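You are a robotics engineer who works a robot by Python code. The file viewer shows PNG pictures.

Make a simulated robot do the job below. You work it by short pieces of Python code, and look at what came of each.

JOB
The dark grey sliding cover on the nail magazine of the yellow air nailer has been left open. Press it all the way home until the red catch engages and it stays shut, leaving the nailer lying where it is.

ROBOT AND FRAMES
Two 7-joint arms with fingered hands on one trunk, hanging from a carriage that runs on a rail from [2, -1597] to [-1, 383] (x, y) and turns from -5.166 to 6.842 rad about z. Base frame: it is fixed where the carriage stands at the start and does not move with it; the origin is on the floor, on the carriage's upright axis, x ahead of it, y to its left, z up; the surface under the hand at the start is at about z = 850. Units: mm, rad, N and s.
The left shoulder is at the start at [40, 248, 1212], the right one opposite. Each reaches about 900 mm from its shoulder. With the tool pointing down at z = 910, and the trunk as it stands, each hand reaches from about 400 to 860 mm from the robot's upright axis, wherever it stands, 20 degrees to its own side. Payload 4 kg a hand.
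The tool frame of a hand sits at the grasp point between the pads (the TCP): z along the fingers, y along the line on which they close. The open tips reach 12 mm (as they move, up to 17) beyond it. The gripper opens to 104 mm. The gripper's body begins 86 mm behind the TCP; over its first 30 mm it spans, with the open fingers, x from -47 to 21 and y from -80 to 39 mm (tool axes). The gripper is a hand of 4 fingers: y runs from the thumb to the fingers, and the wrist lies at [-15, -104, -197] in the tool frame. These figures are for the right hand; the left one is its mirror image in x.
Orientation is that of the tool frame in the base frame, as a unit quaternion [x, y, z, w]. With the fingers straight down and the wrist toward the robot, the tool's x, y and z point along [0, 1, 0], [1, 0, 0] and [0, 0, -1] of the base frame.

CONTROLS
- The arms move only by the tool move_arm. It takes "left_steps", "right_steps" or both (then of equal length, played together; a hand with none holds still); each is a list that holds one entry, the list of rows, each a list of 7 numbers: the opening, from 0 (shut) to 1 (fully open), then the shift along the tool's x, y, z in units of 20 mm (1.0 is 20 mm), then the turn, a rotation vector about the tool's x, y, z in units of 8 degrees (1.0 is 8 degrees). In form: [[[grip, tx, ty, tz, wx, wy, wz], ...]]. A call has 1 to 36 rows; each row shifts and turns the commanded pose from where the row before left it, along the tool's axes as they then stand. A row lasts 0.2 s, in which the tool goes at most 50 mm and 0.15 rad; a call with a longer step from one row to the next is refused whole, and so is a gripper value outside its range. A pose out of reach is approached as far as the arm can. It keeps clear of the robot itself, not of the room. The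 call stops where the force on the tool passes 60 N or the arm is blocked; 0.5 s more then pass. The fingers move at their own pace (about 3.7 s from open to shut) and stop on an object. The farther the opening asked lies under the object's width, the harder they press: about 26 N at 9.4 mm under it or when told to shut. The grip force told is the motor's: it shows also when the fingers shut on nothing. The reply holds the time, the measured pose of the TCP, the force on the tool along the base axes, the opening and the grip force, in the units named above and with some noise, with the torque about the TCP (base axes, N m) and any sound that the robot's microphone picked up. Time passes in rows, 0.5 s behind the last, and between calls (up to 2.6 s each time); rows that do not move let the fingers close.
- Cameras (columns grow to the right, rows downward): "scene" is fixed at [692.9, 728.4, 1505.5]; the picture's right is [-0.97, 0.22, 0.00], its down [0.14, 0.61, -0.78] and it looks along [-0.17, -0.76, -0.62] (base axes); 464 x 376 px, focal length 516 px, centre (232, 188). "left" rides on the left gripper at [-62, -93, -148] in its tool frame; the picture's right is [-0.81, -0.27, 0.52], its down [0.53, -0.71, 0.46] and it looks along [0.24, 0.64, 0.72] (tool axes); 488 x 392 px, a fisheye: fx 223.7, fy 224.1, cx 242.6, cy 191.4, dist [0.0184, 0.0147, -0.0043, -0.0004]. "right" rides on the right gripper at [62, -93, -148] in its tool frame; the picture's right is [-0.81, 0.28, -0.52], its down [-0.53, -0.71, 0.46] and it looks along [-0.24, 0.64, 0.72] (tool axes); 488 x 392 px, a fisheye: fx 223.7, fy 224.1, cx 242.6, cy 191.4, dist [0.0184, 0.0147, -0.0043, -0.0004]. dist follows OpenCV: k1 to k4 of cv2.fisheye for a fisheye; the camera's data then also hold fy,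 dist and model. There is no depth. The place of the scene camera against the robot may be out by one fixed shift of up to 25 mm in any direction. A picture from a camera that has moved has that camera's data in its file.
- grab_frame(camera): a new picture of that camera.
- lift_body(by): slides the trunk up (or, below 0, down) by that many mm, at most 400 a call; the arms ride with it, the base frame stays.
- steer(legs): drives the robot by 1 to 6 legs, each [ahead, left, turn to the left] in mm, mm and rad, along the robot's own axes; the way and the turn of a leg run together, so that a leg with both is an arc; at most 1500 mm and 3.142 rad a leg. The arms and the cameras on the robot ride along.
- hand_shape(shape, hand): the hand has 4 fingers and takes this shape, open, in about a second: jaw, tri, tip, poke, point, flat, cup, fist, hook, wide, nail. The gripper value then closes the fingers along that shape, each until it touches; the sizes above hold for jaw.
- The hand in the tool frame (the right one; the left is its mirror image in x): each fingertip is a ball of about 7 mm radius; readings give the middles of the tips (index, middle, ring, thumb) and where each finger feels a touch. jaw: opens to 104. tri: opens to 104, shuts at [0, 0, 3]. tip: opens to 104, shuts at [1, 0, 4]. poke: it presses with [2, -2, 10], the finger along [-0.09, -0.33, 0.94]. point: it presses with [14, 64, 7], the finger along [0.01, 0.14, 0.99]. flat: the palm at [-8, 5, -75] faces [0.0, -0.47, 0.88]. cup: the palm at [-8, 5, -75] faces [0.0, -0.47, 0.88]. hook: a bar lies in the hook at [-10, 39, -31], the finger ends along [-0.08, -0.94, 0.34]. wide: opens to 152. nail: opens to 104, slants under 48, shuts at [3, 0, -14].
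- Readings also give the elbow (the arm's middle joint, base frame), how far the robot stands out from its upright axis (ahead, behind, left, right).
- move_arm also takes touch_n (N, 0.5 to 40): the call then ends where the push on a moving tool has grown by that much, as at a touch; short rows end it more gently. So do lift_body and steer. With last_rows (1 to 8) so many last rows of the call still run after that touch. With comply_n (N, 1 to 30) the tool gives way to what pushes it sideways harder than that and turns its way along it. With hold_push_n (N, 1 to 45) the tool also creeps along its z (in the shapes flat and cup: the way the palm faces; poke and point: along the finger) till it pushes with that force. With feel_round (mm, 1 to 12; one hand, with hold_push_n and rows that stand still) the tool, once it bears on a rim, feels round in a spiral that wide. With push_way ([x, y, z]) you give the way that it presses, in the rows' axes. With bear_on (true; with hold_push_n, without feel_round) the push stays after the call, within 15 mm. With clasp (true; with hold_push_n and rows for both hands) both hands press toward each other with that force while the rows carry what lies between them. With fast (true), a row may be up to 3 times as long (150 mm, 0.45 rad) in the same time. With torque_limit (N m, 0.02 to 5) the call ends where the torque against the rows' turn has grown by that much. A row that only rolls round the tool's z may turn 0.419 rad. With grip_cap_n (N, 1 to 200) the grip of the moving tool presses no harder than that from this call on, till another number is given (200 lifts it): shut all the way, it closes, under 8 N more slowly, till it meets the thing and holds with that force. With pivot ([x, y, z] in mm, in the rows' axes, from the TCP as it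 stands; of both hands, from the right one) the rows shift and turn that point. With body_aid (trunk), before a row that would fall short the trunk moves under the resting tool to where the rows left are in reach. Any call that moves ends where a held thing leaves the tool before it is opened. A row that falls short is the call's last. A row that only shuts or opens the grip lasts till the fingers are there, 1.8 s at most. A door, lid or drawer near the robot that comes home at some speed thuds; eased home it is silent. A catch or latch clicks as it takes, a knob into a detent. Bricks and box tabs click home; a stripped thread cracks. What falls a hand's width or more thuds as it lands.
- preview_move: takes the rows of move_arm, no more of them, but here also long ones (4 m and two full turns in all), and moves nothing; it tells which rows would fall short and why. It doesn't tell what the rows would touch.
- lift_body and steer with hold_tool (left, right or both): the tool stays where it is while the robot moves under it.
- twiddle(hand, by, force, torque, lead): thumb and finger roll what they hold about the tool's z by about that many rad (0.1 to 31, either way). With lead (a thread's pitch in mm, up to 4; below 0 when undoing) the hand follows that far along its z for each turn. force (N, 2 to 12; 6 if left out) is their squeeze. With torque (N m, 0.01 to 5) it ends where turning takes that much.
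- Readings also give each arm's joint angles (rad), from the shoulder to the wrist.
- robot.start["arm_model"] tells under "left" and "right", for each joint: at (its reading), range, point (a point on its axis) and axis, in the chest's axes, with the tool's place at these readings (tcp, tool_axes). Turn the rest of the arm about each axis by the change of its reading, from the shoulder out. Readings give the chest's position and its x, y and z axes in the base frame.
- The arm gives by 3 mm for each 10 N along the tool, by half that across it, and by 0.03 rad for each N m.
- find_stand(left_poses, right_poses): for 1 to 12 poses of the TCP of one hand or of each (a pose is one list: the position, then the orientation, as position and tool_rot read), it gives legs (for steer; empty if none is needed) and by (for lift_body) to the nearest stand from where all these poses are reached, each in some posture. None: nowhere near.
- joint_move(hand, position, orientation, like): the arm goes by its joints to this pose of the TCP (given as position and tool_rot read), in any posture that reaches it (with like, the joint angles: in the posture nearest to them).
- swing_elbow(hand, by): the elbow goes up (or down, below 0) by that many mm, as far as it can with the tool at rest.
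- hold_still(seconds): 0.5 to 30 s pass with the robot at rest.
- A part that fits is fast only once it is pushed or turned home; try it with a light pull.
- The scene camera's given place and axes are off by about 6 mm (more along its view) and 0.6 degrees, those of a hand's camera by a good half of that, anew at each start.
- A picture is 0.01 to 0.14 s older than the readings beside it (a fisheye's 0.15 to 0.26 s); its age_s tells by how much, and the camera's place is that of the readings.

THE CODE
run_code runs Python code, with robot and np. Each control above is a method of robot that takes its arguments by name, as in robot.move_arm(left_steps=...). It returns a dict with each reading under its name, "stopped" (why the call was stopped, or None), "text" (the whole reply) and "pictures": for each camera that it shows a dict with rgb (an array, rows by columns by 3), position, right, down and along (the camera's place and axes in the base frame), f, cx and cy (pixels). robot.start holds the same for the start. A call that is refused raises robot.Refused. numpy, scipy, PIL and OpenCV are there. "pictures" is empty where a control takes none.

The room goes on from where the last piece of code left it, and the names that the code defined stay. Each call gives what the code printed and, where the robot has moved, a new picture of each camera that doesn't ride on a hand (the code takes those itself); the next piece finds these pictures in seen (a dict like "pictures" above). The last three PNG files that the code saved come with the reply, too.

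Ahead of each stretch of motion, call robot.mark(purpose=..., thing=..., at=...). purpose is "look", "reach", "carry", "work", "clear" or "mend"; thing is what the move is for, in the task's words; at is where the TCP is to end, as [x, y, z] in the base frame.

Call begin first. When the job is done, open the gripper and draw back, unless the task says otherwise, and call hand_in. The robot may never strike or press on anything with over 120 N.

Request:
begin()

```text
The code runs in /workdir/runs/start0.
clock: 0.0
left_position: [474.3, 425.0, 1137.7]
left_tool_rot: [0.707, 0.707, 0.0, 0.001]
left_ft_force: [-0.4, -1.2, -0.4]
left_wrist_torque: [0.0, 0.01, -0.02]
left_finger_gap: 103.7
left_gripper_force: 0.0
left_shape: jaw
left_fingertips: [[-5.6, 57.7, 2.9], [11.2, 58.9, 4.6], [28.2, 59.6, -0.6], [-0.1, -59.2, 1.6]]
left_joint angles: [0.429, 1.147, 0.159, 2.063, 1.169, -1.698, 0.387]
left_elbow: [121.6, 546.1, 1107.2]
right_position: [634.7, -42.6, 1181.0]
right_tool_rot: [0.707, 0.707, 0.0, 0.0]
right_ft_force: [0.3, -0.4, 0.2]
right_wrist_torque: [-0.01, -0.01, -0.01]
right_finger_gap: 103.7
right_gripper_force: 0.1
right_shape: jaw
right_fingertips: [[5.9, 59.0, 2.0], [-11.6, 58.7, 4.2], [-27.8, 59.3, 0.3], [0.0, -59.6, 2.3]]
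right_joint angles: [1.67, 0.36, -1.255, 1.426, -2.087, 1.592, -2.162]
right_elbow: [353.4, -336.3, 1254.4]
trunk travel left (down, up): [-334.0, 429.0]
robot x, y, heading: [-0.6, 1.9, -0.001]
stands out: [711.0, 94.0, 624.0, 413.0]
chest position: [0.7, 1.2, 1212.5]
chest axes: [[1.0, 0.0, 0.0], [0.0, 1.0, 0.0], [0.0, 0.0, 1.0]]
at 0 s; pictures: scene
```

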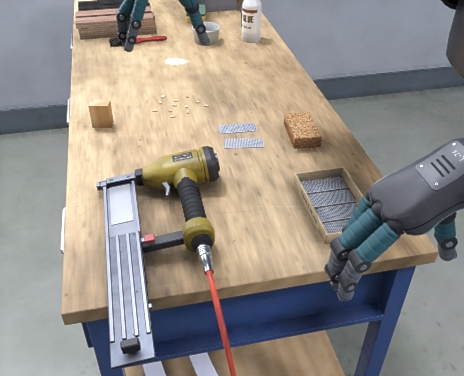

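```python
from PIL import Image
import json
print(robot.start.keys())
for k,v in robot.start['pictures'].items():
    print(k,{a:b for a,b in v.items() if a!='rgb'})
P={}
for c in ['scene','left','right']:
    r=robot.grab_frame(camera=c)
    P[c]=r['pictures'][c]
    print({a:b for a,b in P[c].items() if a!='rgb'})
im=Image.fromarray(np.array(P['scene']['rgb']).astype(np.uint8))
im.crop((60,130,260,376)).resize((1000,1230),Image.BICUBIC).save('s.png')
for c in ['left','right']:
    Image.fromarray(np.array(P[c]['rgb']).astype(np.uint8)).resize((976,784),Image.BICUBIC).save(c+'.png')
print(robot.start['arm_model'])
```

```text
dict_keys(['stopped', 'text', 'clock', 'left_position', 'left_tool_rot', 'left_ft_force', 'left_wrist_torque', 'left_finger_gap', 'left_gripper_force', 'left_shape', 'left_fingertips', 'left_joint angles', 'left_elbow', 'right_position', 'right_tool_rot', 'right_ft_force', 'right_wrist_torque', 'right_finger_gap', 'right_gripper_force', 'right_shape', 'right_fingertips', 'right_joint angles', 'right_elbow', 'trunk travel left (down, up)', 'robot x, y, heading', 'stands out', 'chest position', 'chest axes', 'pictures', 'arm_model'])
scene {'position': array([ 692.9,  728.4, 1505.5]), 'right': array([-0.9746,  0.224 ,  0.    ]), 'down': array([ 0.1399,  0.6087, -0.781 ]), 'along': array([-0.1749, -0.7611, -0.6245]), 'f': 515.7, 'cx': 232.0, 'cy': 188.0, 'age_s': 0.045}
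right {'position': array([ 541.7,   18.9, 1328.1]), 'right': array([ 0.2745, -0.8105,  0.5174]), 'down': array([-0.713 , -0.5326, -0.456 ]), 'along': array([ 0.6452, -0.2437, -0.7242]), 'f': 223.7, 'cx': 242.6, 'cy': 191.4, 'fy': 224.1, 'dist': array([ 0.0184,  0.0147, -0.0043, -0.0004]), 'model': 'fisheye', 'age_s': 0.207}
left {'position': array([ 379.9,  363.2, 1285.3]), 'right': array([-0.2748, -0.8105, -0.5173]), 'down': array([-0.7126,  0.5328, -0.4563]), 'along': array([ 0.6455,  0.2432, -0.724 ]), 'f': 223.7, 'cx': 242.6, 'cy': 191.4, 'fy': 224.1, 'dist': array([ 0.0184,  0.0147, -0.0043, -0.0004]), 'model': 'fisheye', 'age_s': 0.218}
{'position': array([ 692.9,  728.4, 1505.5]), 'right': array([-0.9746,  0.224 ,  0.    ]), 'down': array([ 0.1399,  0.6087, -0.781 ]), 'along': array([-0.1749, -0.7611, -0.6245]), 'f': 515.7, 'cx': 232.0, 'cy': 188.0, 'age_s': 0.045}
{'position': array([ 379.9,  363.2, 1285.3]), 'right': array([-0.2748, -0.8105, -0.5173]), 'down': array([-0.7126,  0.5328, -0.4563]), 'along': array([ 0.6455,  0.2432, -0.724 ]), 'f': 223.7, 'cx': 242.6, 'cy': 191.4, 'fy': 224.1, 'dist': array([ 0.0184,  0.0147, -0.0043, -0.0004]), 'model': 'fisheye', 'age_s': 0.218}
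{'position': array([ 541.7,   18.9, 1328.1]), 'right': array([ 0.2745, -0.8105,  0.5174]), 'down': array([-0.713 , -0.5326, -0.456 ]), 'along': array([ 0.6452, -0.2437, -0.7242]), 'f': 223.7, 'cx': 242.6, 'cy': 191.4, 'fy': 224.1, 'dist': array([ 0.0184,  0.0147, -0.0043, -0.0004]), 'model': 'fisheye', 'age_s': 0.207}
{'left': {'at': [0.42918, 1.1472, 0.15882, 2.06368, 1.16937, -1.69838, 0.38711], 'range': [[-1.15192, 2.96706], [-0.40143, 2.56563], [-2.56563, 2.56563], [0.03491, 2.51327], [-2.86234, 2.86234], [-2.00713, 2.00713], [-3.00197, 3.00197]], 'point': [[40.0, 176.5, 0.0], [40.0, 248.3, 0.0], [56.6, 337.0, -36.4], [121.3, 546.1, -104.6], [212.0, 529.6, -33.2], [369.1, 440.2, 123.2], [402.2, 440.2, 79.3]], 'axis': [[0.0, -1.0, 0.0], [0.9093, 0.0, 0.4161], [-0.1711, -0.9116, 0.3738], [0.5184, -0.4059, -0.7527], [-0.6572, 0.3741, -0.6544], [-0.3011, -0.9262, -0.2271], [-0.6018, -0.0001, 0.7986]], 'slides': [False, False, False, False, False, False, False], 'tcp': [473.6, 425.2, -74.1], 'tool_axes': [[-0.0004, 1.0, -0.0001], [1.0, 0.0004, 0.0], [0.0, -0.0001, -1.0]]}, 'right': {'at': [1.67045, 0.35901, -1.25402, 1.42663, -2.08776, 1.59261, -2.16229], 'range': [[-1.15192, 2.96706], [-0.40143, 2.56563], [-2.56563, 2.56563], [0.03491, 2.51327], [-2.86234, 2.86234], [-2.00713, 2.00713], [-3.00197, 3.00197]], 'point': [[40.0, -176.5, 0.0], [40.0, -248.3, 0.0], [130.7, -282.5, 9.1], [351.5, -334.9, 40.8], [427.2, -256.2, 81.8], [530.4, -57.8, 166.2], [563.5, -57.8, 122.3]], 'axis': [[0.0, -1.0, 0.0], [0.0995, 0.0, -0.995], [0.9316, -0.3513, 0.0932], [-0.2034, -0.2916, 0.9346], [0.432, 0.8299, 0.353], [-0.6632, 0.5576, -0.4993], [0.6016, 0.0004, -0.7988]], 'slides': [False, False, False, False, False, False, False], 'tcp': [634.8, -42.7, -31.1], 'tool_axes': [[-0.0003, 1.0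, 0.0002], [1.0, 0.0003, -0.0003], [-0.0003, 0.0002, -1.0]]}}
at 0 s; pictures: s.png, left.png, right.png
```

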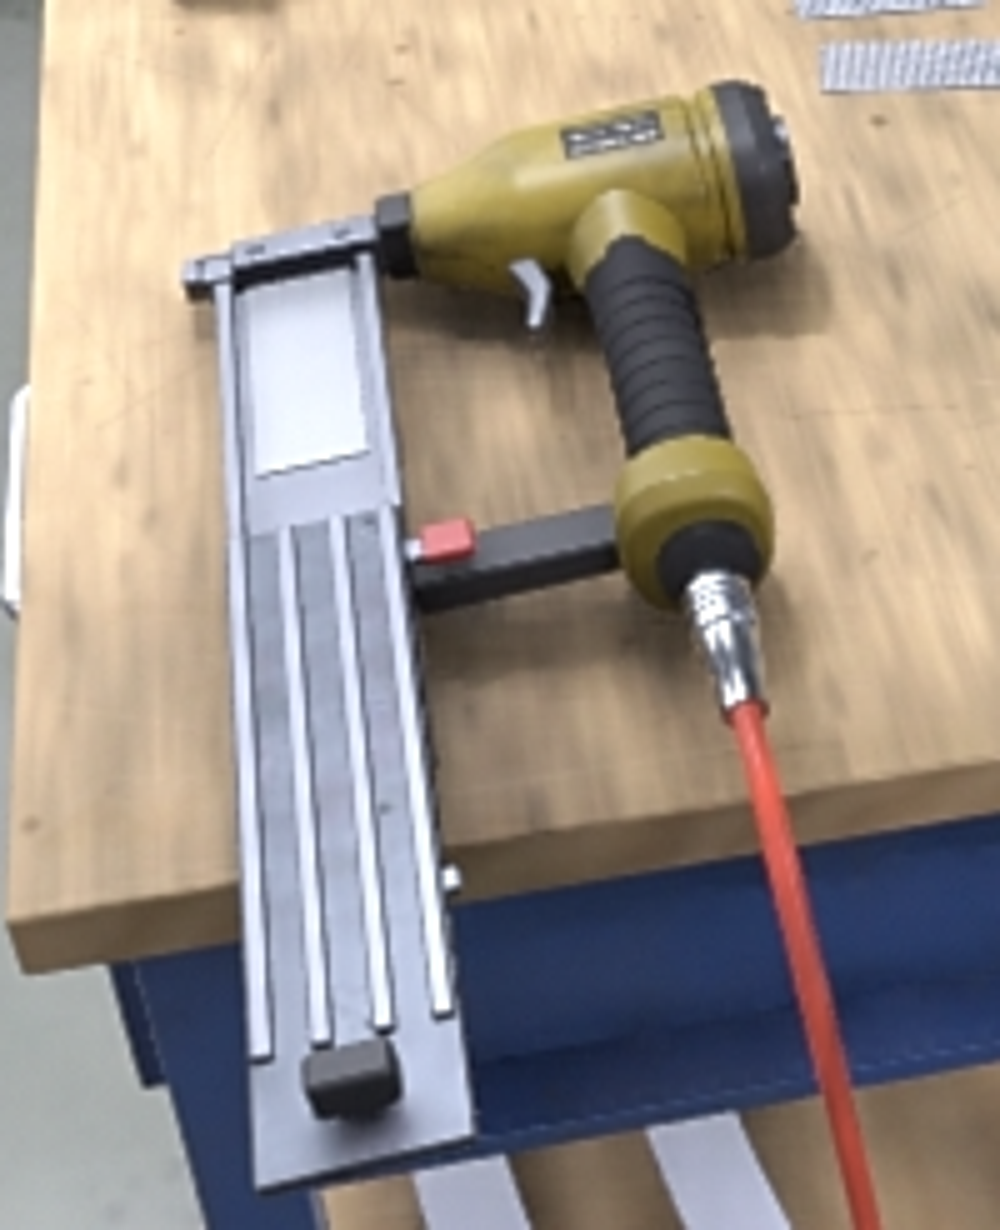

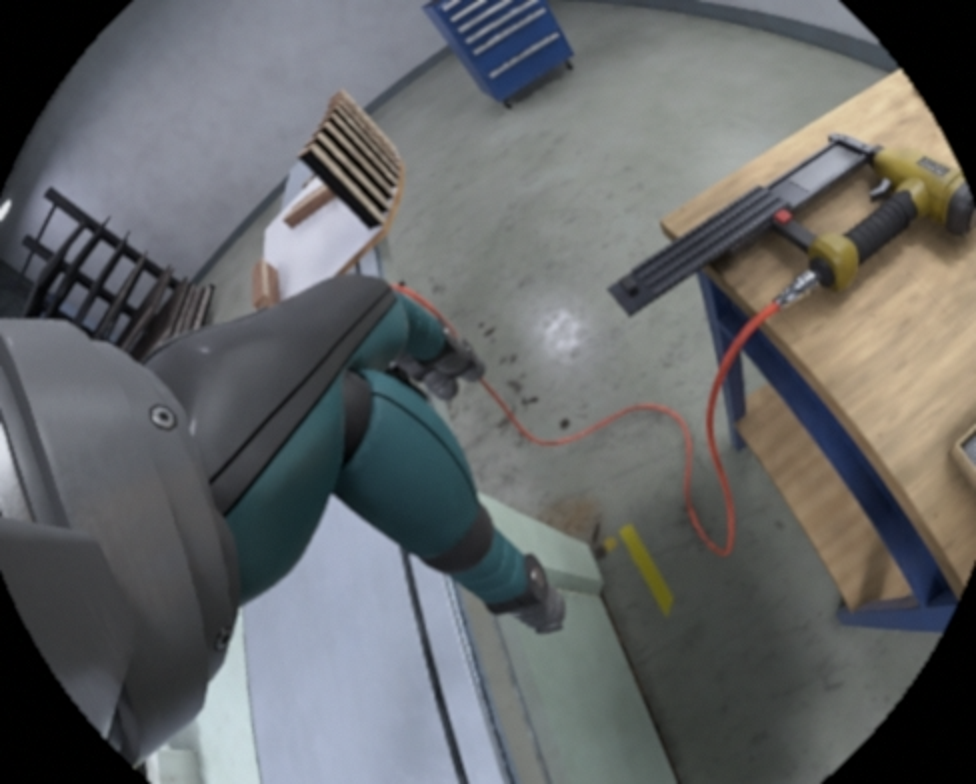

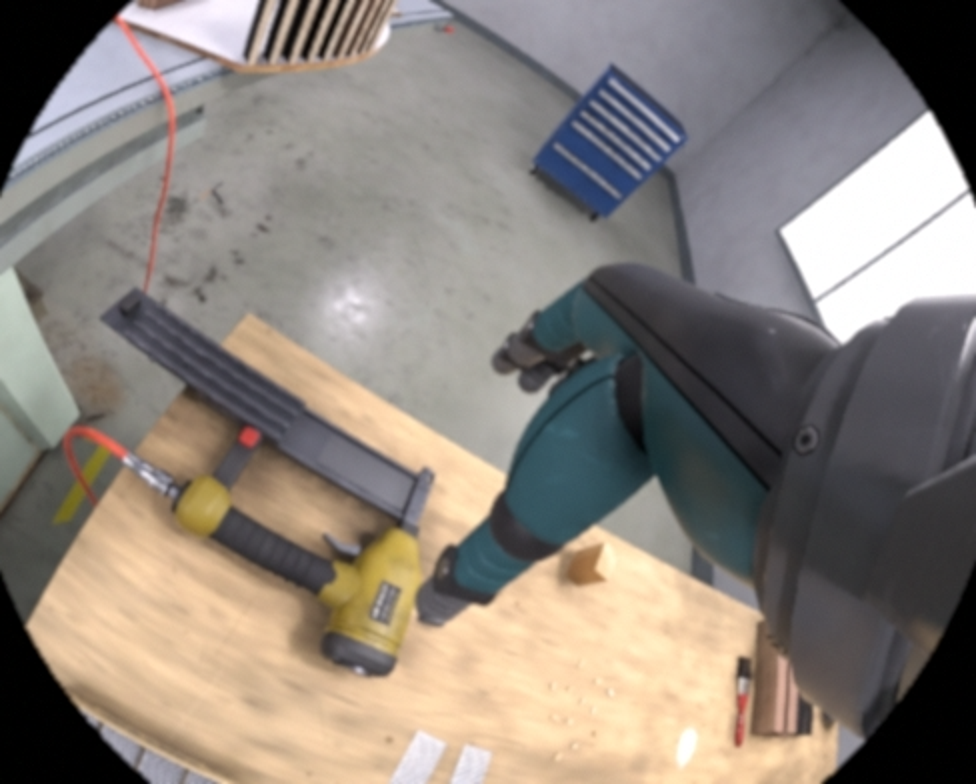

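```python
import cv2
from PIL import ImageDraw
def crop(p,box,s,name,grid=10):
    im=Image.fromarray(np.array(p['rgb']).astype(np.uint8)).crop(box).resize(((box[2]-box[0])*s,(box[3]-box[1])*s),Image.BICUBIC)
    d=ImageDraw.Draw(im)
    if grid:
        for x in range((box[0]//grid+1)*grid,box[2],grid):
            X=(x-box[0]+.5)*s; d.line([(X,0),(X,8)],fill=(255,0,0)); d.text((X+2,8),str(x),fill=(255,0,0))
        for y in range((box[1]//grid+1)*grid,box[3],grid):
            Y=(y-box[1]+.5)*s; d.line([(0,Y),(8,Y)],fill=(255,0,0)); d.text((10,Y-5),str(y),fill=(255,0,0))
    im.save(name); return im
def avg(cam,n=6):
    fr=[robot.grab_frame(camera=cam)['pictures'][cam] for _ in range(n)]
    p=dict(fr[-1]); p['rgb']=np.mean([np.array(f['rgb'],float) for f in fr],0); return p
for c in ['scene','left','right']: P[c]=avg(c)
crop(P['left'],(295,50,488,180),7,'left.png')
crop(P['right'],(30,130,240,350),6,'right.png')
crop(P['scene'],(60,130,260,376),5,'s.png')
```

```text
at 0 s; pictures: left.png, right.png, s.png
```

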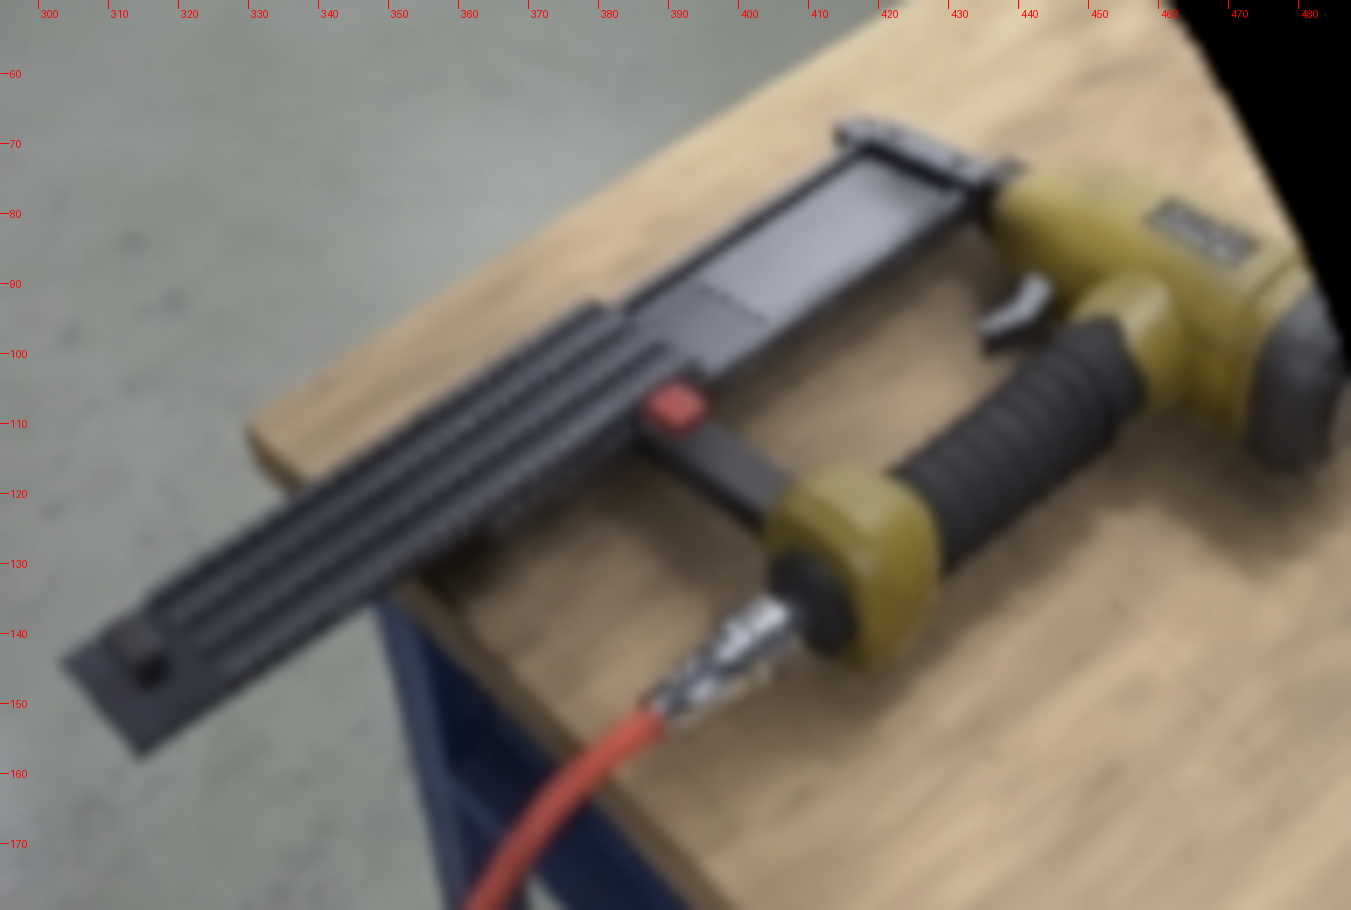

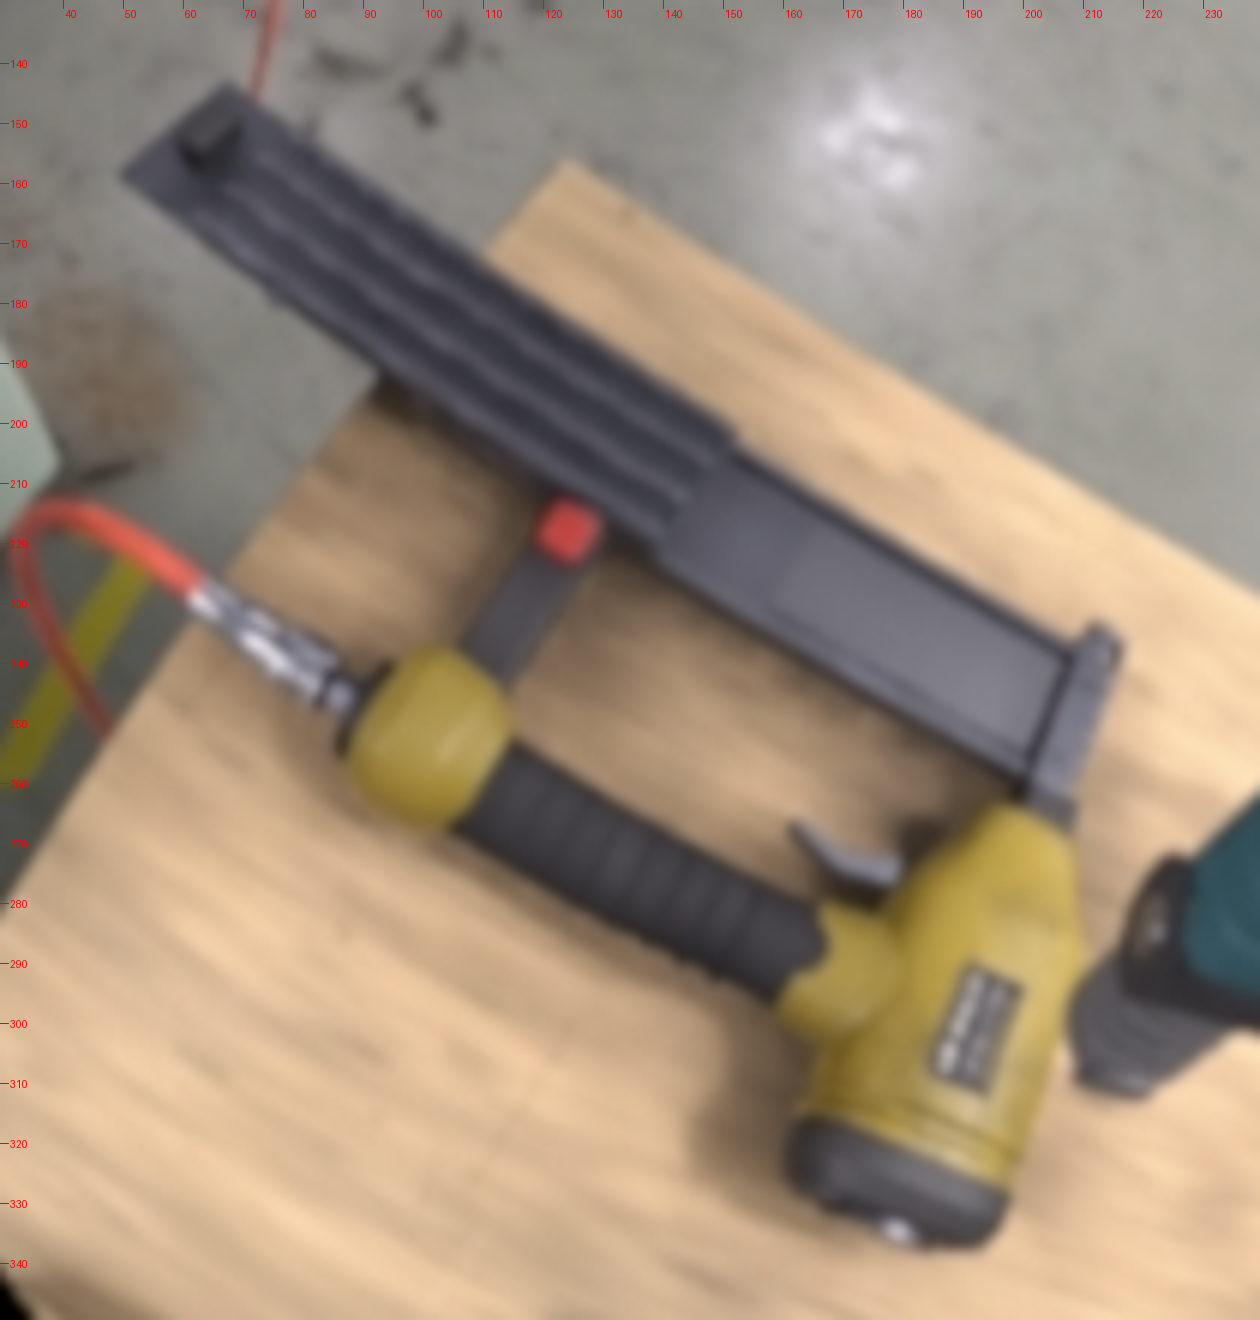

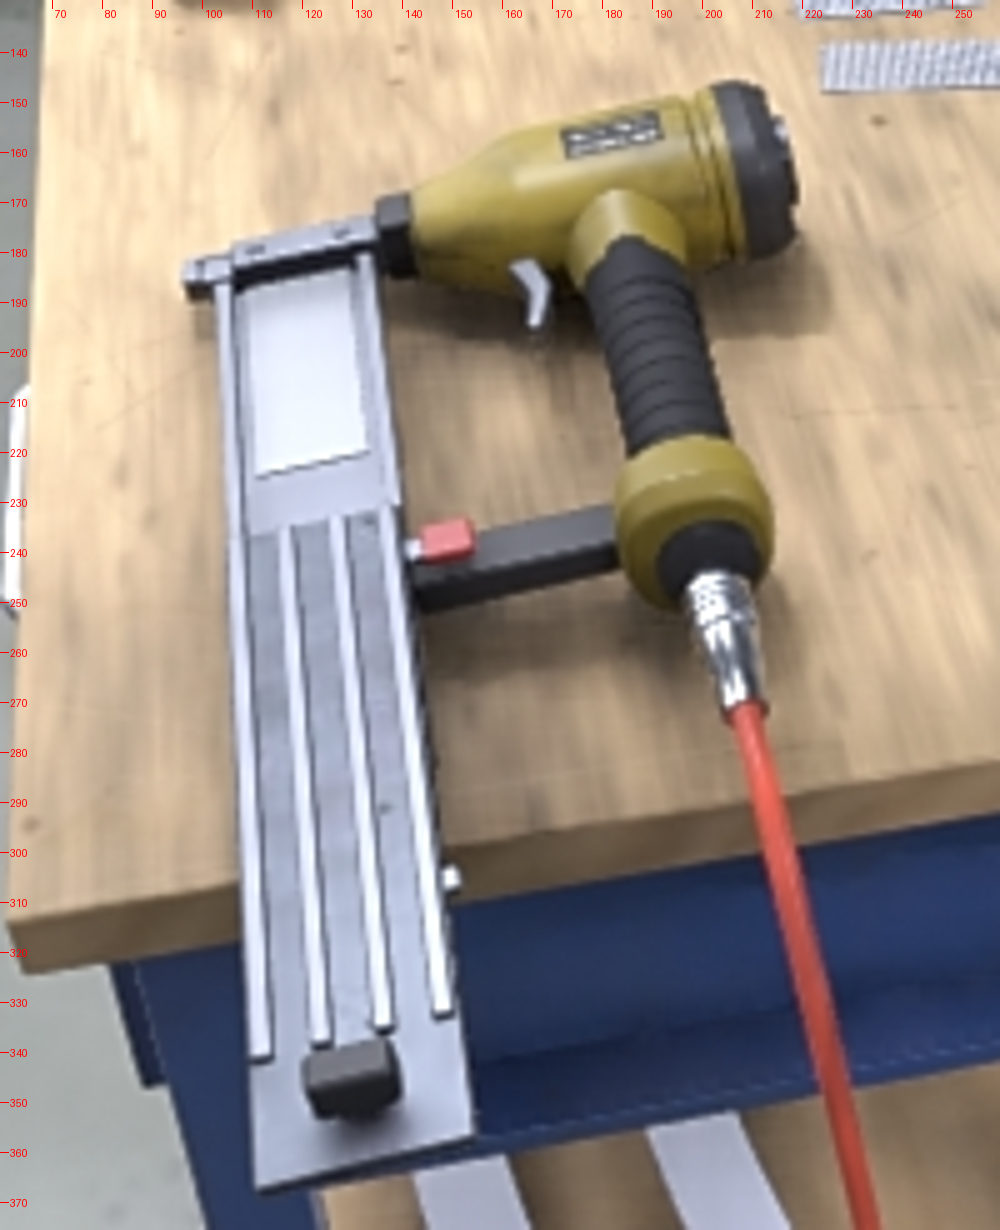

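```python
from scipy.spatial.transform import Rotation as Rot
from scipy.optimize import least_squares
def Rc(p): return np.array([p['right'],p['down'],p['along']]).T
def ray(p,uv):
    u,v=uv
    if p.get('model')=='fisheye':
        x=(u-p['cx'])/p['f']; y=(v-p['cy'])/p['fy']; td=np.hypot(x,y); t=td; k=p['dist']
        for _ in range(30): t=td/(1+k[0]*t**2+k[1]*t**4+k[2]*t**6+k[3]*t**8)
        d=np.array([x/td*np.sin(t),y/td*np.sin(t),np.cos(t)])
    else:
        d=np.array([(u-p['cx'])/p['f'],(v-p['cy'])/p['f'],1])
    d=Rc(p)@d; return np.array(p['position']),d/np.linalg.norm(d)
def proj(p,X):
    c=Rc(p).T@(np.array(X,float)-p['position'])
    if p.get('model')=='fisheye':
        r=np.hypot(c[0],c[1]); t=np.arctan2(r,c[2]);k=p['dist']; td=t*(1+k[0]*t**2+k[1]*t**4+k[2]*t**6+k[3]*t**8)
        return np.array([p['cx']+p['f']*td*c[0]/r,p['cy']+p['fy']*td*c[1]/r])
    return np.array([p['cx']+p['f']*c[0]/c[2],p['cy']+p['f']*c[1]/c[2]])
def tri(obs):
    A=np.zeros((3,3));b=np.zeros(3)
    for p,uv in obs:
        o,d=ray(p,uv);M=np.eye(3)-np.outer(d,d);A+=M;b+=M@o
    X=np.linalg.solve(A,b); return X,[np.round(proj(p,X)-uv,1) for p,uv in obs]
def onz(p,uv,z):
    o,d=ray(p,uv); return o+d*(z-o[2])/d[2]
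S=lambda x,y:(60+x/5-.5,130+y/5-.5)
L=lambda x,y:(295+x/7-.5,50+y/7-.5)
Rr=lambda x,y:(30+x/6-.5,130+y/6-.5)
pts={'knobtop':(S(350,1063),L(133,638),Rr(211,130)),
'red':(S(447,537),L(677,402),Rr(568,529)),
'endNear':(S(473,1134),L(140,760),Rr(119,177)),
'endFar':(S(255,1187),L(59,661),Rr(229,80)),
'frontFar':(S(229,540),L(594,297),Rr(738,432)),
'frontNear':(S(395,506),L(700,362),Rr(655,548)),
'label':(S(612,135),L(1203,232),Rr(976,1028)),
'corner':(S(6,922),L(246,427),Rr(568,157)),
'trig':(S(535,325),L(985,328),Rr(797,826)),
'hose':(S(745,708),L(655,717),Rr(195,592)),
'nosetip':(S(187,268),L(840,128),Rr(1108,632)),
'nailsNear':(S(368,450),L(767,321),Rr(772,592)),
}
X={}
for k,(s,l,r) in pts.items():
    X[k],e=tri([(P['scene'],s),(P['left'],l),(P['right'],r)])
    print(k,X[k].round(1),e, tri([(P['left'],l),(P['right'],r)])[0].round(1))
```

```text
knobtop [739.6 284.5 894.3] [array([-2.5,  0.8]), array([ 0.8, -0.7]), array([-1.6,  0.7])] [745.5 286.1 888.2]
red [693.1  84.4 896.9] [array([-2.5,  0.5]), array([ 0.5, -0.8]), array([-1.9,  1.4])] [698.8  83.  890.5]
endNear [708.2 306.1 879.9] [array([-1.7,  1.6]), array([ 0.5, -1.4]), array([-1.5,  1.1])] [713.5 308.6 872.6]
endFar [768.5 306.3 876.2] [array([-2.2,  1.4]), array([ 0.6, -1.3]), array([-1.7,  1. ])] [775.6 308.9 868.3]
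frontFar [765.8  55.8 883.5] [array([-2.1,  0.8]), array([ 0.9, -0.9]), array([-1.7,  0.7])] [773.3  54.  875.2]
frontNear [708.4  57.4 888.7] [array([-2. ,  0.8]), array([ 0.8, -1. ]), array([-1.7,  0.9])] [714.3  55.8 881.3]
label [ 608.5 -100.2  922.1] [array([-2.7,  0.6]), array([ 0.7, -0.9]), array([-2.2,  1.8])] [ 613.9 -105.6  914. ]
corner [841.3 182.1 854.7] [array([-1.6,  1.4]), array([ 0.2, -1.5]), array([-1.5,  1.3])] [849.6 183.  845.9]
trig [649.2 -28.6 891.2] [array([-2.2,  0.4]), array([ 0.7, -0.5]), array([-1.7,  1. ])] [653.8 -31.5 885.1]
hose [607.3 175.3 888.6] [array([-1.9,  0.5]), array([ 0. , -0.6]), array([-1.4,  1.4])] [610.1 175.1 884.8]
nosetip [ 776.3 -101.5  880.5] [array([-1.7,  2.1]), array([ 1.4, -2. ]), array([-1.9,  0.6])] [ 789.1 -109.8  863.4]
nailsNear [717.3  15.2 879.4] [array([-2.9,  0.8]), array([ 0.3, -1.6]), array([-2.5,  2.4])] [726.1  11.7 868.6]
at 0 s; pictures: none, as the robot has not moved
```

```python
st=robot.start
def pose(r,h): return np.array(r[h+'_position'],float),Rot.from_quat(r[h+'_tool_rot'])
def tips(r,h):
    p,R=pose(r,h); return p+R.apply(np.array(r[h+'_fingertips']))
def mark(p,box,s,name,Xs,grid=10):
    im=crop(p,box,s,name,grid); d=ImageDraw.Draw(im)
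    for x in Xs:
        u,v=proj(p,x); U=(u-box[0]+.5)*s;V=(v-box[1]+.5)*s
        d.ellipse([U-3,V-3,U+3,V+3],outline=(0,255,0))
    im.save(name)
mark(P['scene'],(310,200,464,320),7,'a.png',tips(st,'left'))
mark(P['scene'],(100,0,230,70),8,'b.png',tips(st,'right'))
mark(P['right'],(180,120,330,330),5,'c.png',tips(st,'right'))
print(tips(st,'left'),tips(st,'right'))
```

```text
[[ 532.00403852  419.39596148 1134.88953895]
 [ 533.20645864  436.19354136 1133.16747731]
 [ 533.89911994  453.20088006 1138.34441177]
 [ 415.1023222   424.8976778  1136.01641064]] [[ 693.7  -36.7 1179. ]
 [ 693.4  -54.2 1176.8]
 [ 694.   -70.4 1180.7]
 [ 575.1  -42.6 1178.7]]
at 0 s; pictures: a.png, b.png, c.png
```

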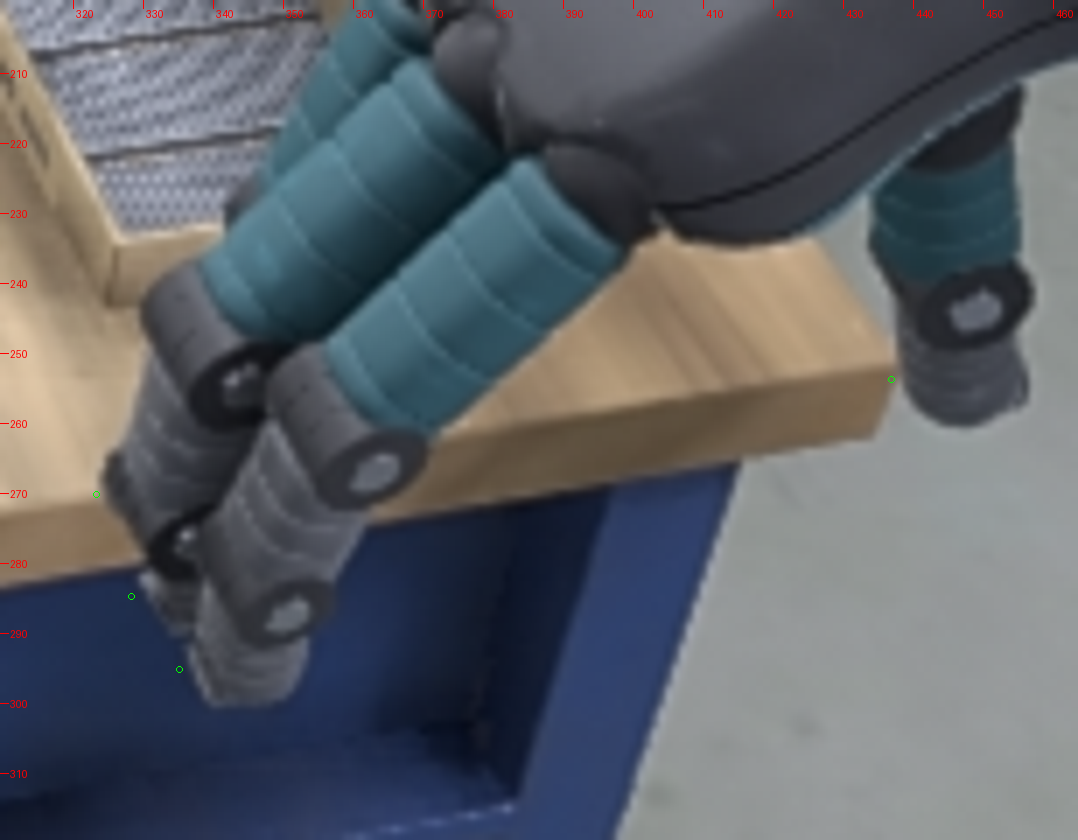

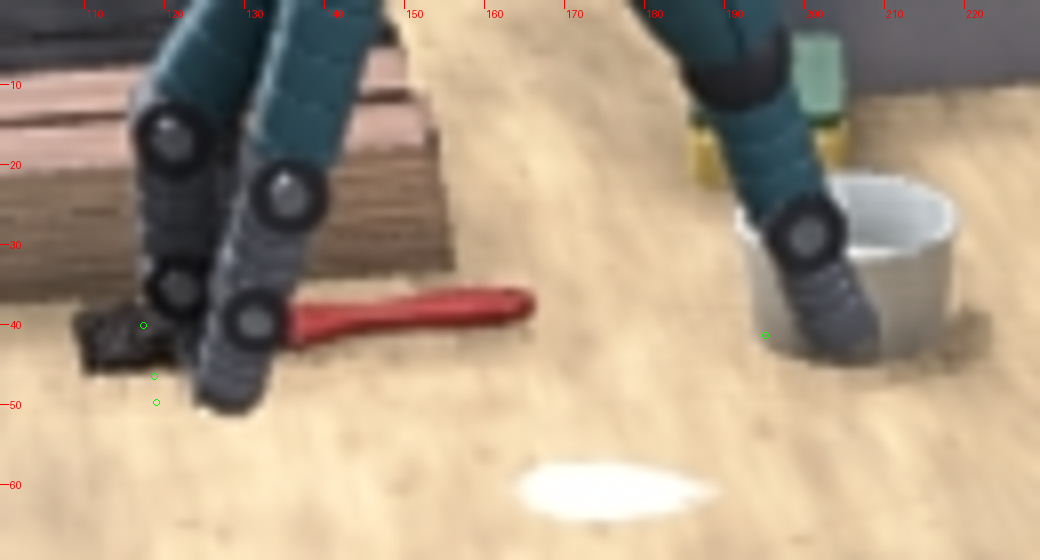

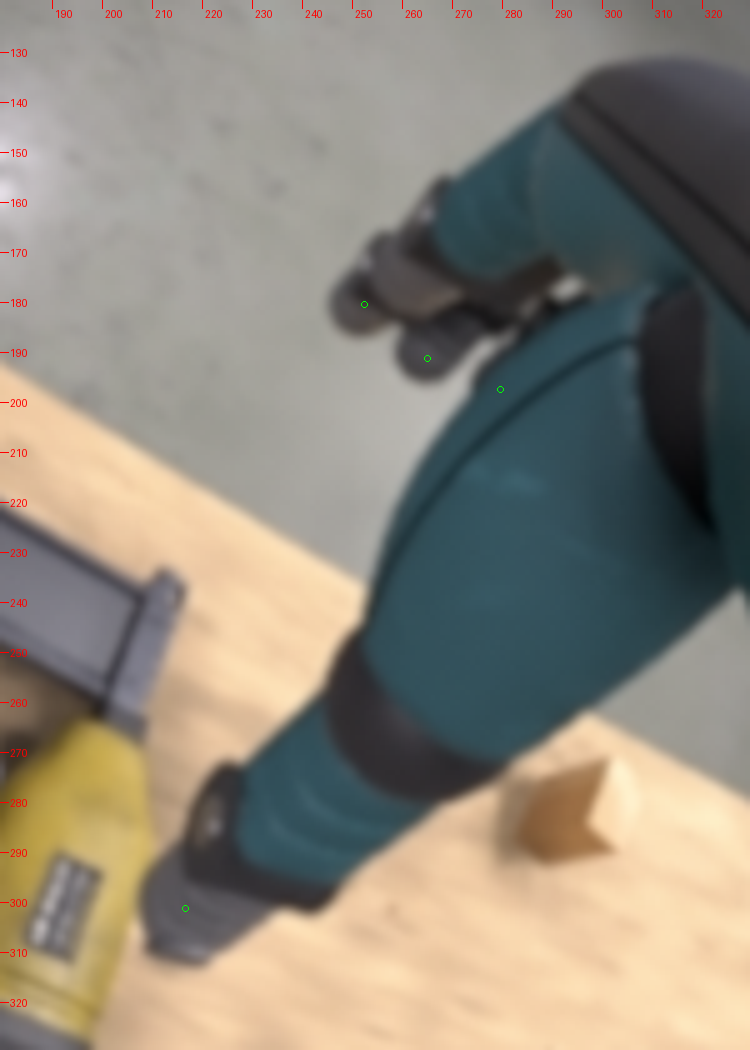

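```python
def adj(p,d):
    q=dict(p); R=Rot.from_rotvec(d[3:6])
    q['position']=np.array(p['position'])+d[:3]
    for k in ['right','down','along']: q[k]=R.apply(p[k])
    return q
known=[(tips(st,'left')[2],(344.8,292.7)),(tips(st,'left')[3],(447.3,252.5)),(tips(st,'right')[0],(128.2,46.8)),(tips(st,'right')[3],(204.8,39.8))]
keys=[k for k in pts if k not in('nosetip',)]
def res(v):
    cs=[adj(P[c],v[6*i:6*i+6]) for i,c in enumerate(['scene','left','right'])]
    r=[v[0:3]/13,v[3:6]/0.007,v[6:9]/2,v[9:12]/0.004,v[12:15]/2,v[15:18]/0.004]
    for x,uv in known: r.append((proj(cs[0],x)-uv)/1.0)
    for j,k in enumerate(keys):
        x=v[18+3*j:21+3*j]
        for c,uv in zip(cs,pts[k]): r.append((proj(c,x)-uv)/0.6)
    return np.concatenate(r)
v0=np.concatenate([np.zeros(18)]+[X[k] for k in keys])
sol=least_squares(res,v0,x_scale='jac'); v=sol.x
np.set_printoptions(suppress=True,precision=3,linewidth=160)
print(v[:18].reshape(3,6),sol.cost)
for j,k in enumerate(keys): X[k]=v[18+3*j:21+3*j]; print(k,X[k].round(1))
dS=v[:6].copy()
C={c:adj(P[c],v[6*i:6*i+6]) for i,c in enumerate(['scene','left','right'])}
def ortho(p,z,xr,yr,s,name):
    # picture: up = +x, left = +y
    xs=np.arange(xr[1],xr[0],-1/s); ys=np.arange(yr[1],yr[0],-1/s)
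    Y,Xx=np.meshgrid(ys,xs); W=np.stack([Xx,Y,np.full_like(Y,z)],-1)
    c=(W-p['position'])@Rc(p)
    if p.get('model')=='fisheye':
        r=np.hypot(c[...,0],c[...,1]);t=np.arctan2(r,c[...,2]);k=p['dist'];td=t*(1+k[0]*t**2+k[1]*t**4+k[2]*t**6+k[3]*t**8)
        u=p['cx']+p['f']*td*c[...,0]/r; vv=p['cy']+p['fy']*td*c[...,1]/r
    else:
        u=p['cx']+p['f']*c[...,0]/c[...,2]; vv=p['cy']+p['f']*c[...,1]/c[...,2]
    im=Image.fromarray(cv2.remap(np.array(p['rgb']).astype(np.uint8),u.astype(np.float32),vv.astype(np.float32),cv2.INTER_CUBIC))
    d=ImageDraw.Draw(im)
    for x in range(int(np.ceil(xr[0]/20)*20),xr[1],20):
        V=(xr[1]-x)*s; d.line([(0,V),(8,V)],fill=(255,0,0)); d.text((10,V-5),str(x),fill=(255,0,0))
        for y in range(int(np.ceil(yr[0]/20)*20),yr[1],20):
            U=(yr[1]-y)*s; d.point([(U,V),(U+1,V),(U,V+1),(U+1,V+1)],fill=(0,255,255))
    for y in range(int(np.ceil(yr[0]/20)*20),yr[1],20):
        U=(yr[1]-y)*s; d.line([(U,0),(U,8)],fill=(255,0,0)); d.text((U-6,10),str(y),fill=(255,0,0))
    im.save(name)
ortho(C['scene'],885,(500,860),(-200,340),2.5,'a.png')
ortho(C['right'],885,(500,860),(-200,340),2.5,'b.png')
ortho(C['left'],885,(500,860),(-200,340),2.5,'c.png')
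```

```text
[[ 9.604  1.284 -2.473  0.     0.007  0.009]
 [ 2.133 -0.776 -0.128 -0.    -0.004 -0.001]
 [ 0.812 -0.565 -0.561 -0.001 -0.     0.001]] 13.315066222784013
knobtop [745.6 284.8 890.6]
red [700.   82.5 892.1]
endNear [714.2 305.9 876.8]
endFar [774.5 306.7 872.9]
frontFar [773.7  53.6 877.8]
frontNear [715.7  55.1 883.6]
label [ 615.3 -105.2  916.7]
corner [849.  181.8 850. ]
trig [656.1 -32.2 885.7]
hose [613.1 174.  885. ]
nailsNear [724.7  12.6 874.2]
at 0 s; pictures: a.png, b.png, c.png
```

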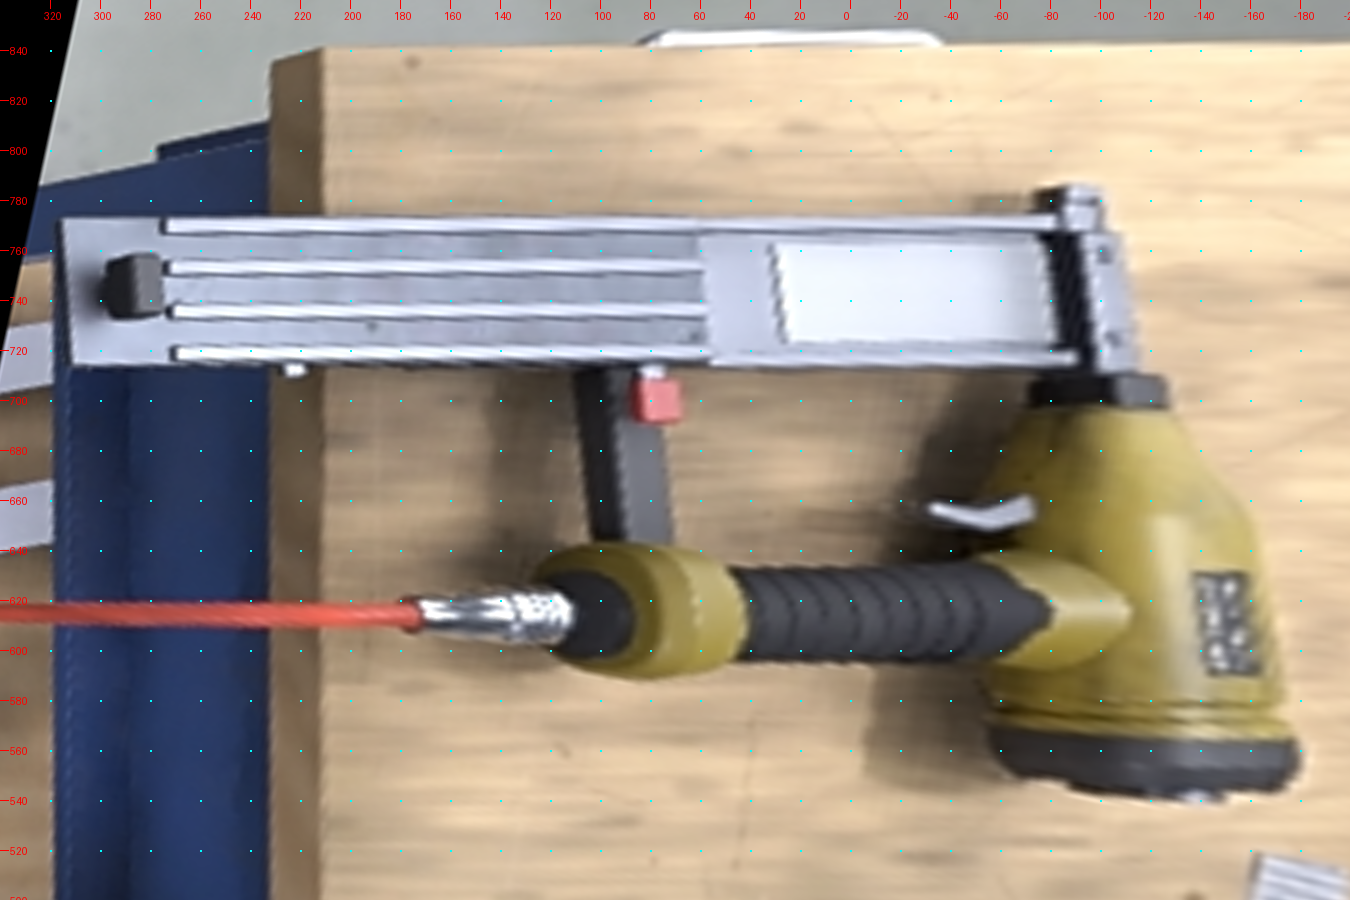

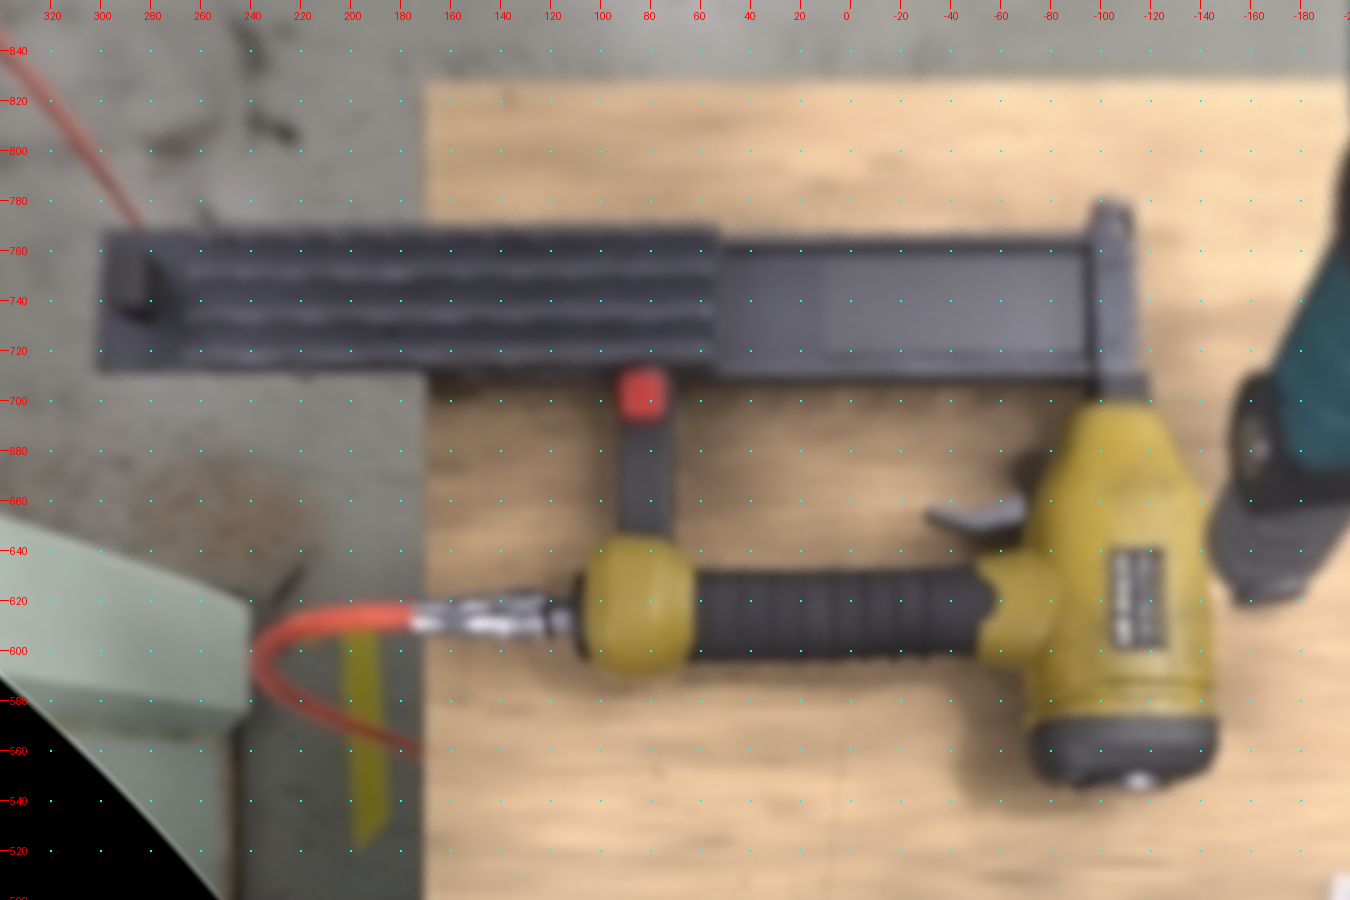

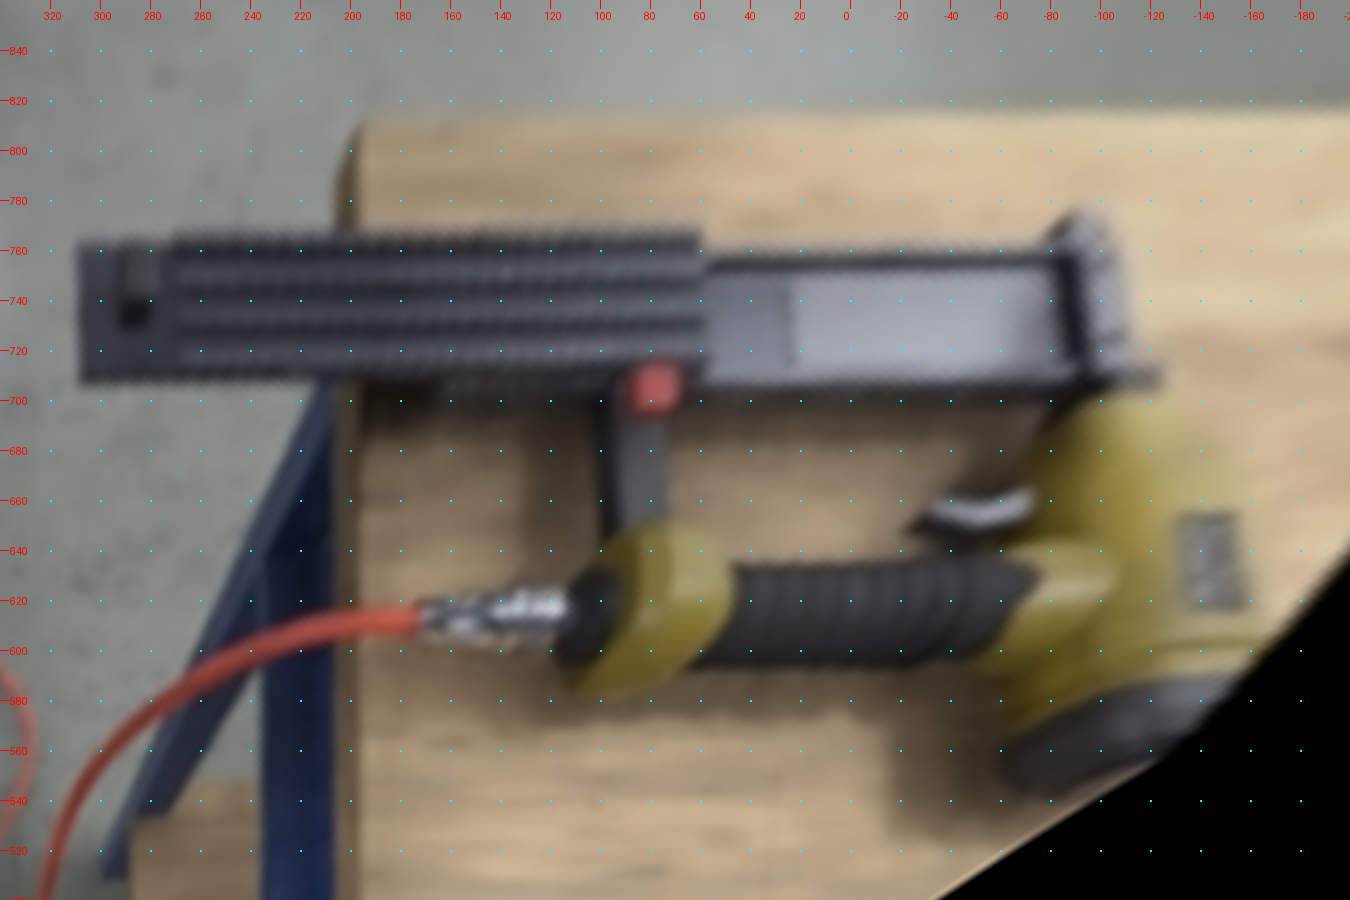

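```python
from scipy.spatial.transform import Slerp
R0=Rot.from_matrix(np.array([[0,1,0],[1,0,0],[0,0,-1]]).T)
def ori(yaw,pitch): return Rot.from_euler('z',yaw,degrees=True)*Rot.from_euler('y',-pitch,degrees=True)*R0
def rows_from(p,R,poses,g):
    out=[]
    for i,(q,Q) in enumerate(poses):
        gi=g[i] if hasattr(g,'__len__') else g
        out.append([float(gi)]+list(R.inv().apply(q-p)/20)+list(np.degrees((R.inv()*Q).as_rotvec())/8)); p,R=q,Q
    return [[float(a) for a in r] for r in out]
def path(p,R,q,Q,n,via=None,ease=True):
    sl=Slerp([0,1],Rot.concatenate([R,Q])); q=np.array(q,float); out=[]
    for i in range(1,n+1):
        t=i/n; s=(3*t*t-2*t**3) if ease else t
        x=p+(q-p)*s if via is None else (1-s)**2*p+2*s*(1-s)*np.array(via)+s*s*q
        out.append((x,sl(s)))
    return out
RL=ori(-45,15); RR=ori(45,15)
print(RL.as_matrix(),RR.as_matrix())
pl,Rl=pose(st,'left'); pr,Rr_=pose(st,'right')
lrows=rows_from(pl,Rl,path(pl,Rl,(742,325,925),RL,18,via=(700,360,1060)),0)
rrows=rows_from(pr,Rr_,path(pr,Rr_,(740,-150,925),RR,18,via=(725,-140,1080)),0)
print(robot.preview_move(left_steps=[lrows],right_steps=[rrows])['text'])
l2=rows_from(pl,Rl,[(np.array(a,float),RL) for a in [(742,325,925),(745,318,889),(745,240,889),(745,145,890)]],0)
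r2=rows_from(pr,Rr_,[(np.array(a,float),RR) for a in [(740,-150,925),(742,-140,874),(742,-128,874),(742,-128,874)]],0)
print(robot.preview_move(left_steps=[l2],right_steps=[r2])['text'])
print(onz(C['scene'],(102,126),850), onz(C['scene'],(225,147),850))
```

```text
[[ 0.707  0.683  0.183]
 [ 0.707 -0.683 -0.183]
 [ 0.     0.259 -0.966]] [[-0.707  0.683  0.183]
 [ 0.707  0.683  0.183]
 [ 0.     0.259 -0.966]]
right hand would fall short: row 12, 13, 14, 15, 16, 18 (row 12: joint 7 at its end (1 is at the shoulder); short by 7.0 mm and 0.017 rad; another posture of the arm reaches the last pose; with body_aid the robot looks for a place from which the rows are in reach)
left fingertips at the last pose, as now bent (base frame): [[777.0, 281.0, 936.0], [790.0, 292.0, 936.0], [802.0, 305.0, 940.0], [701.0, 366.0, 907.0]]
right fingertips at the last pose, as now bent (base frame): [[776.0, -106.0, 937.0], [789.0, -117.0, 936.0], [800.0, -130.0, 940.0], [700.0, -190.0, 907.0]]
right hand would fall short: row 1, 2, 3, 4 (row 1: joint 7 at its end (1 is at the shoulder); short by 69.0 mm and 0.192 rad; another posture of the arm reaches the last pose; with body_aid the robot looks for a place from which the rows are in reach)
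left fingertips at the last pose, as now bent (base frame): [[780.0, 101.0, 901.0], [793.0, 112.0, 901.0], [805.0, 124.0, 905.0], [704.0, 186.0, 872.0]]
right fingertips at the last pose, as now bent (base frame): [[778.0, -84.0, 886.0], [791.0, -95.0, 885.0], [802.0, -107.0, 889.0], [702.0, -168.0, 856.0]]
[ 773.975 -364.835  850.   ] [ 505.261 -217.338  850.   ]
at 0 s; pictures: scene
```

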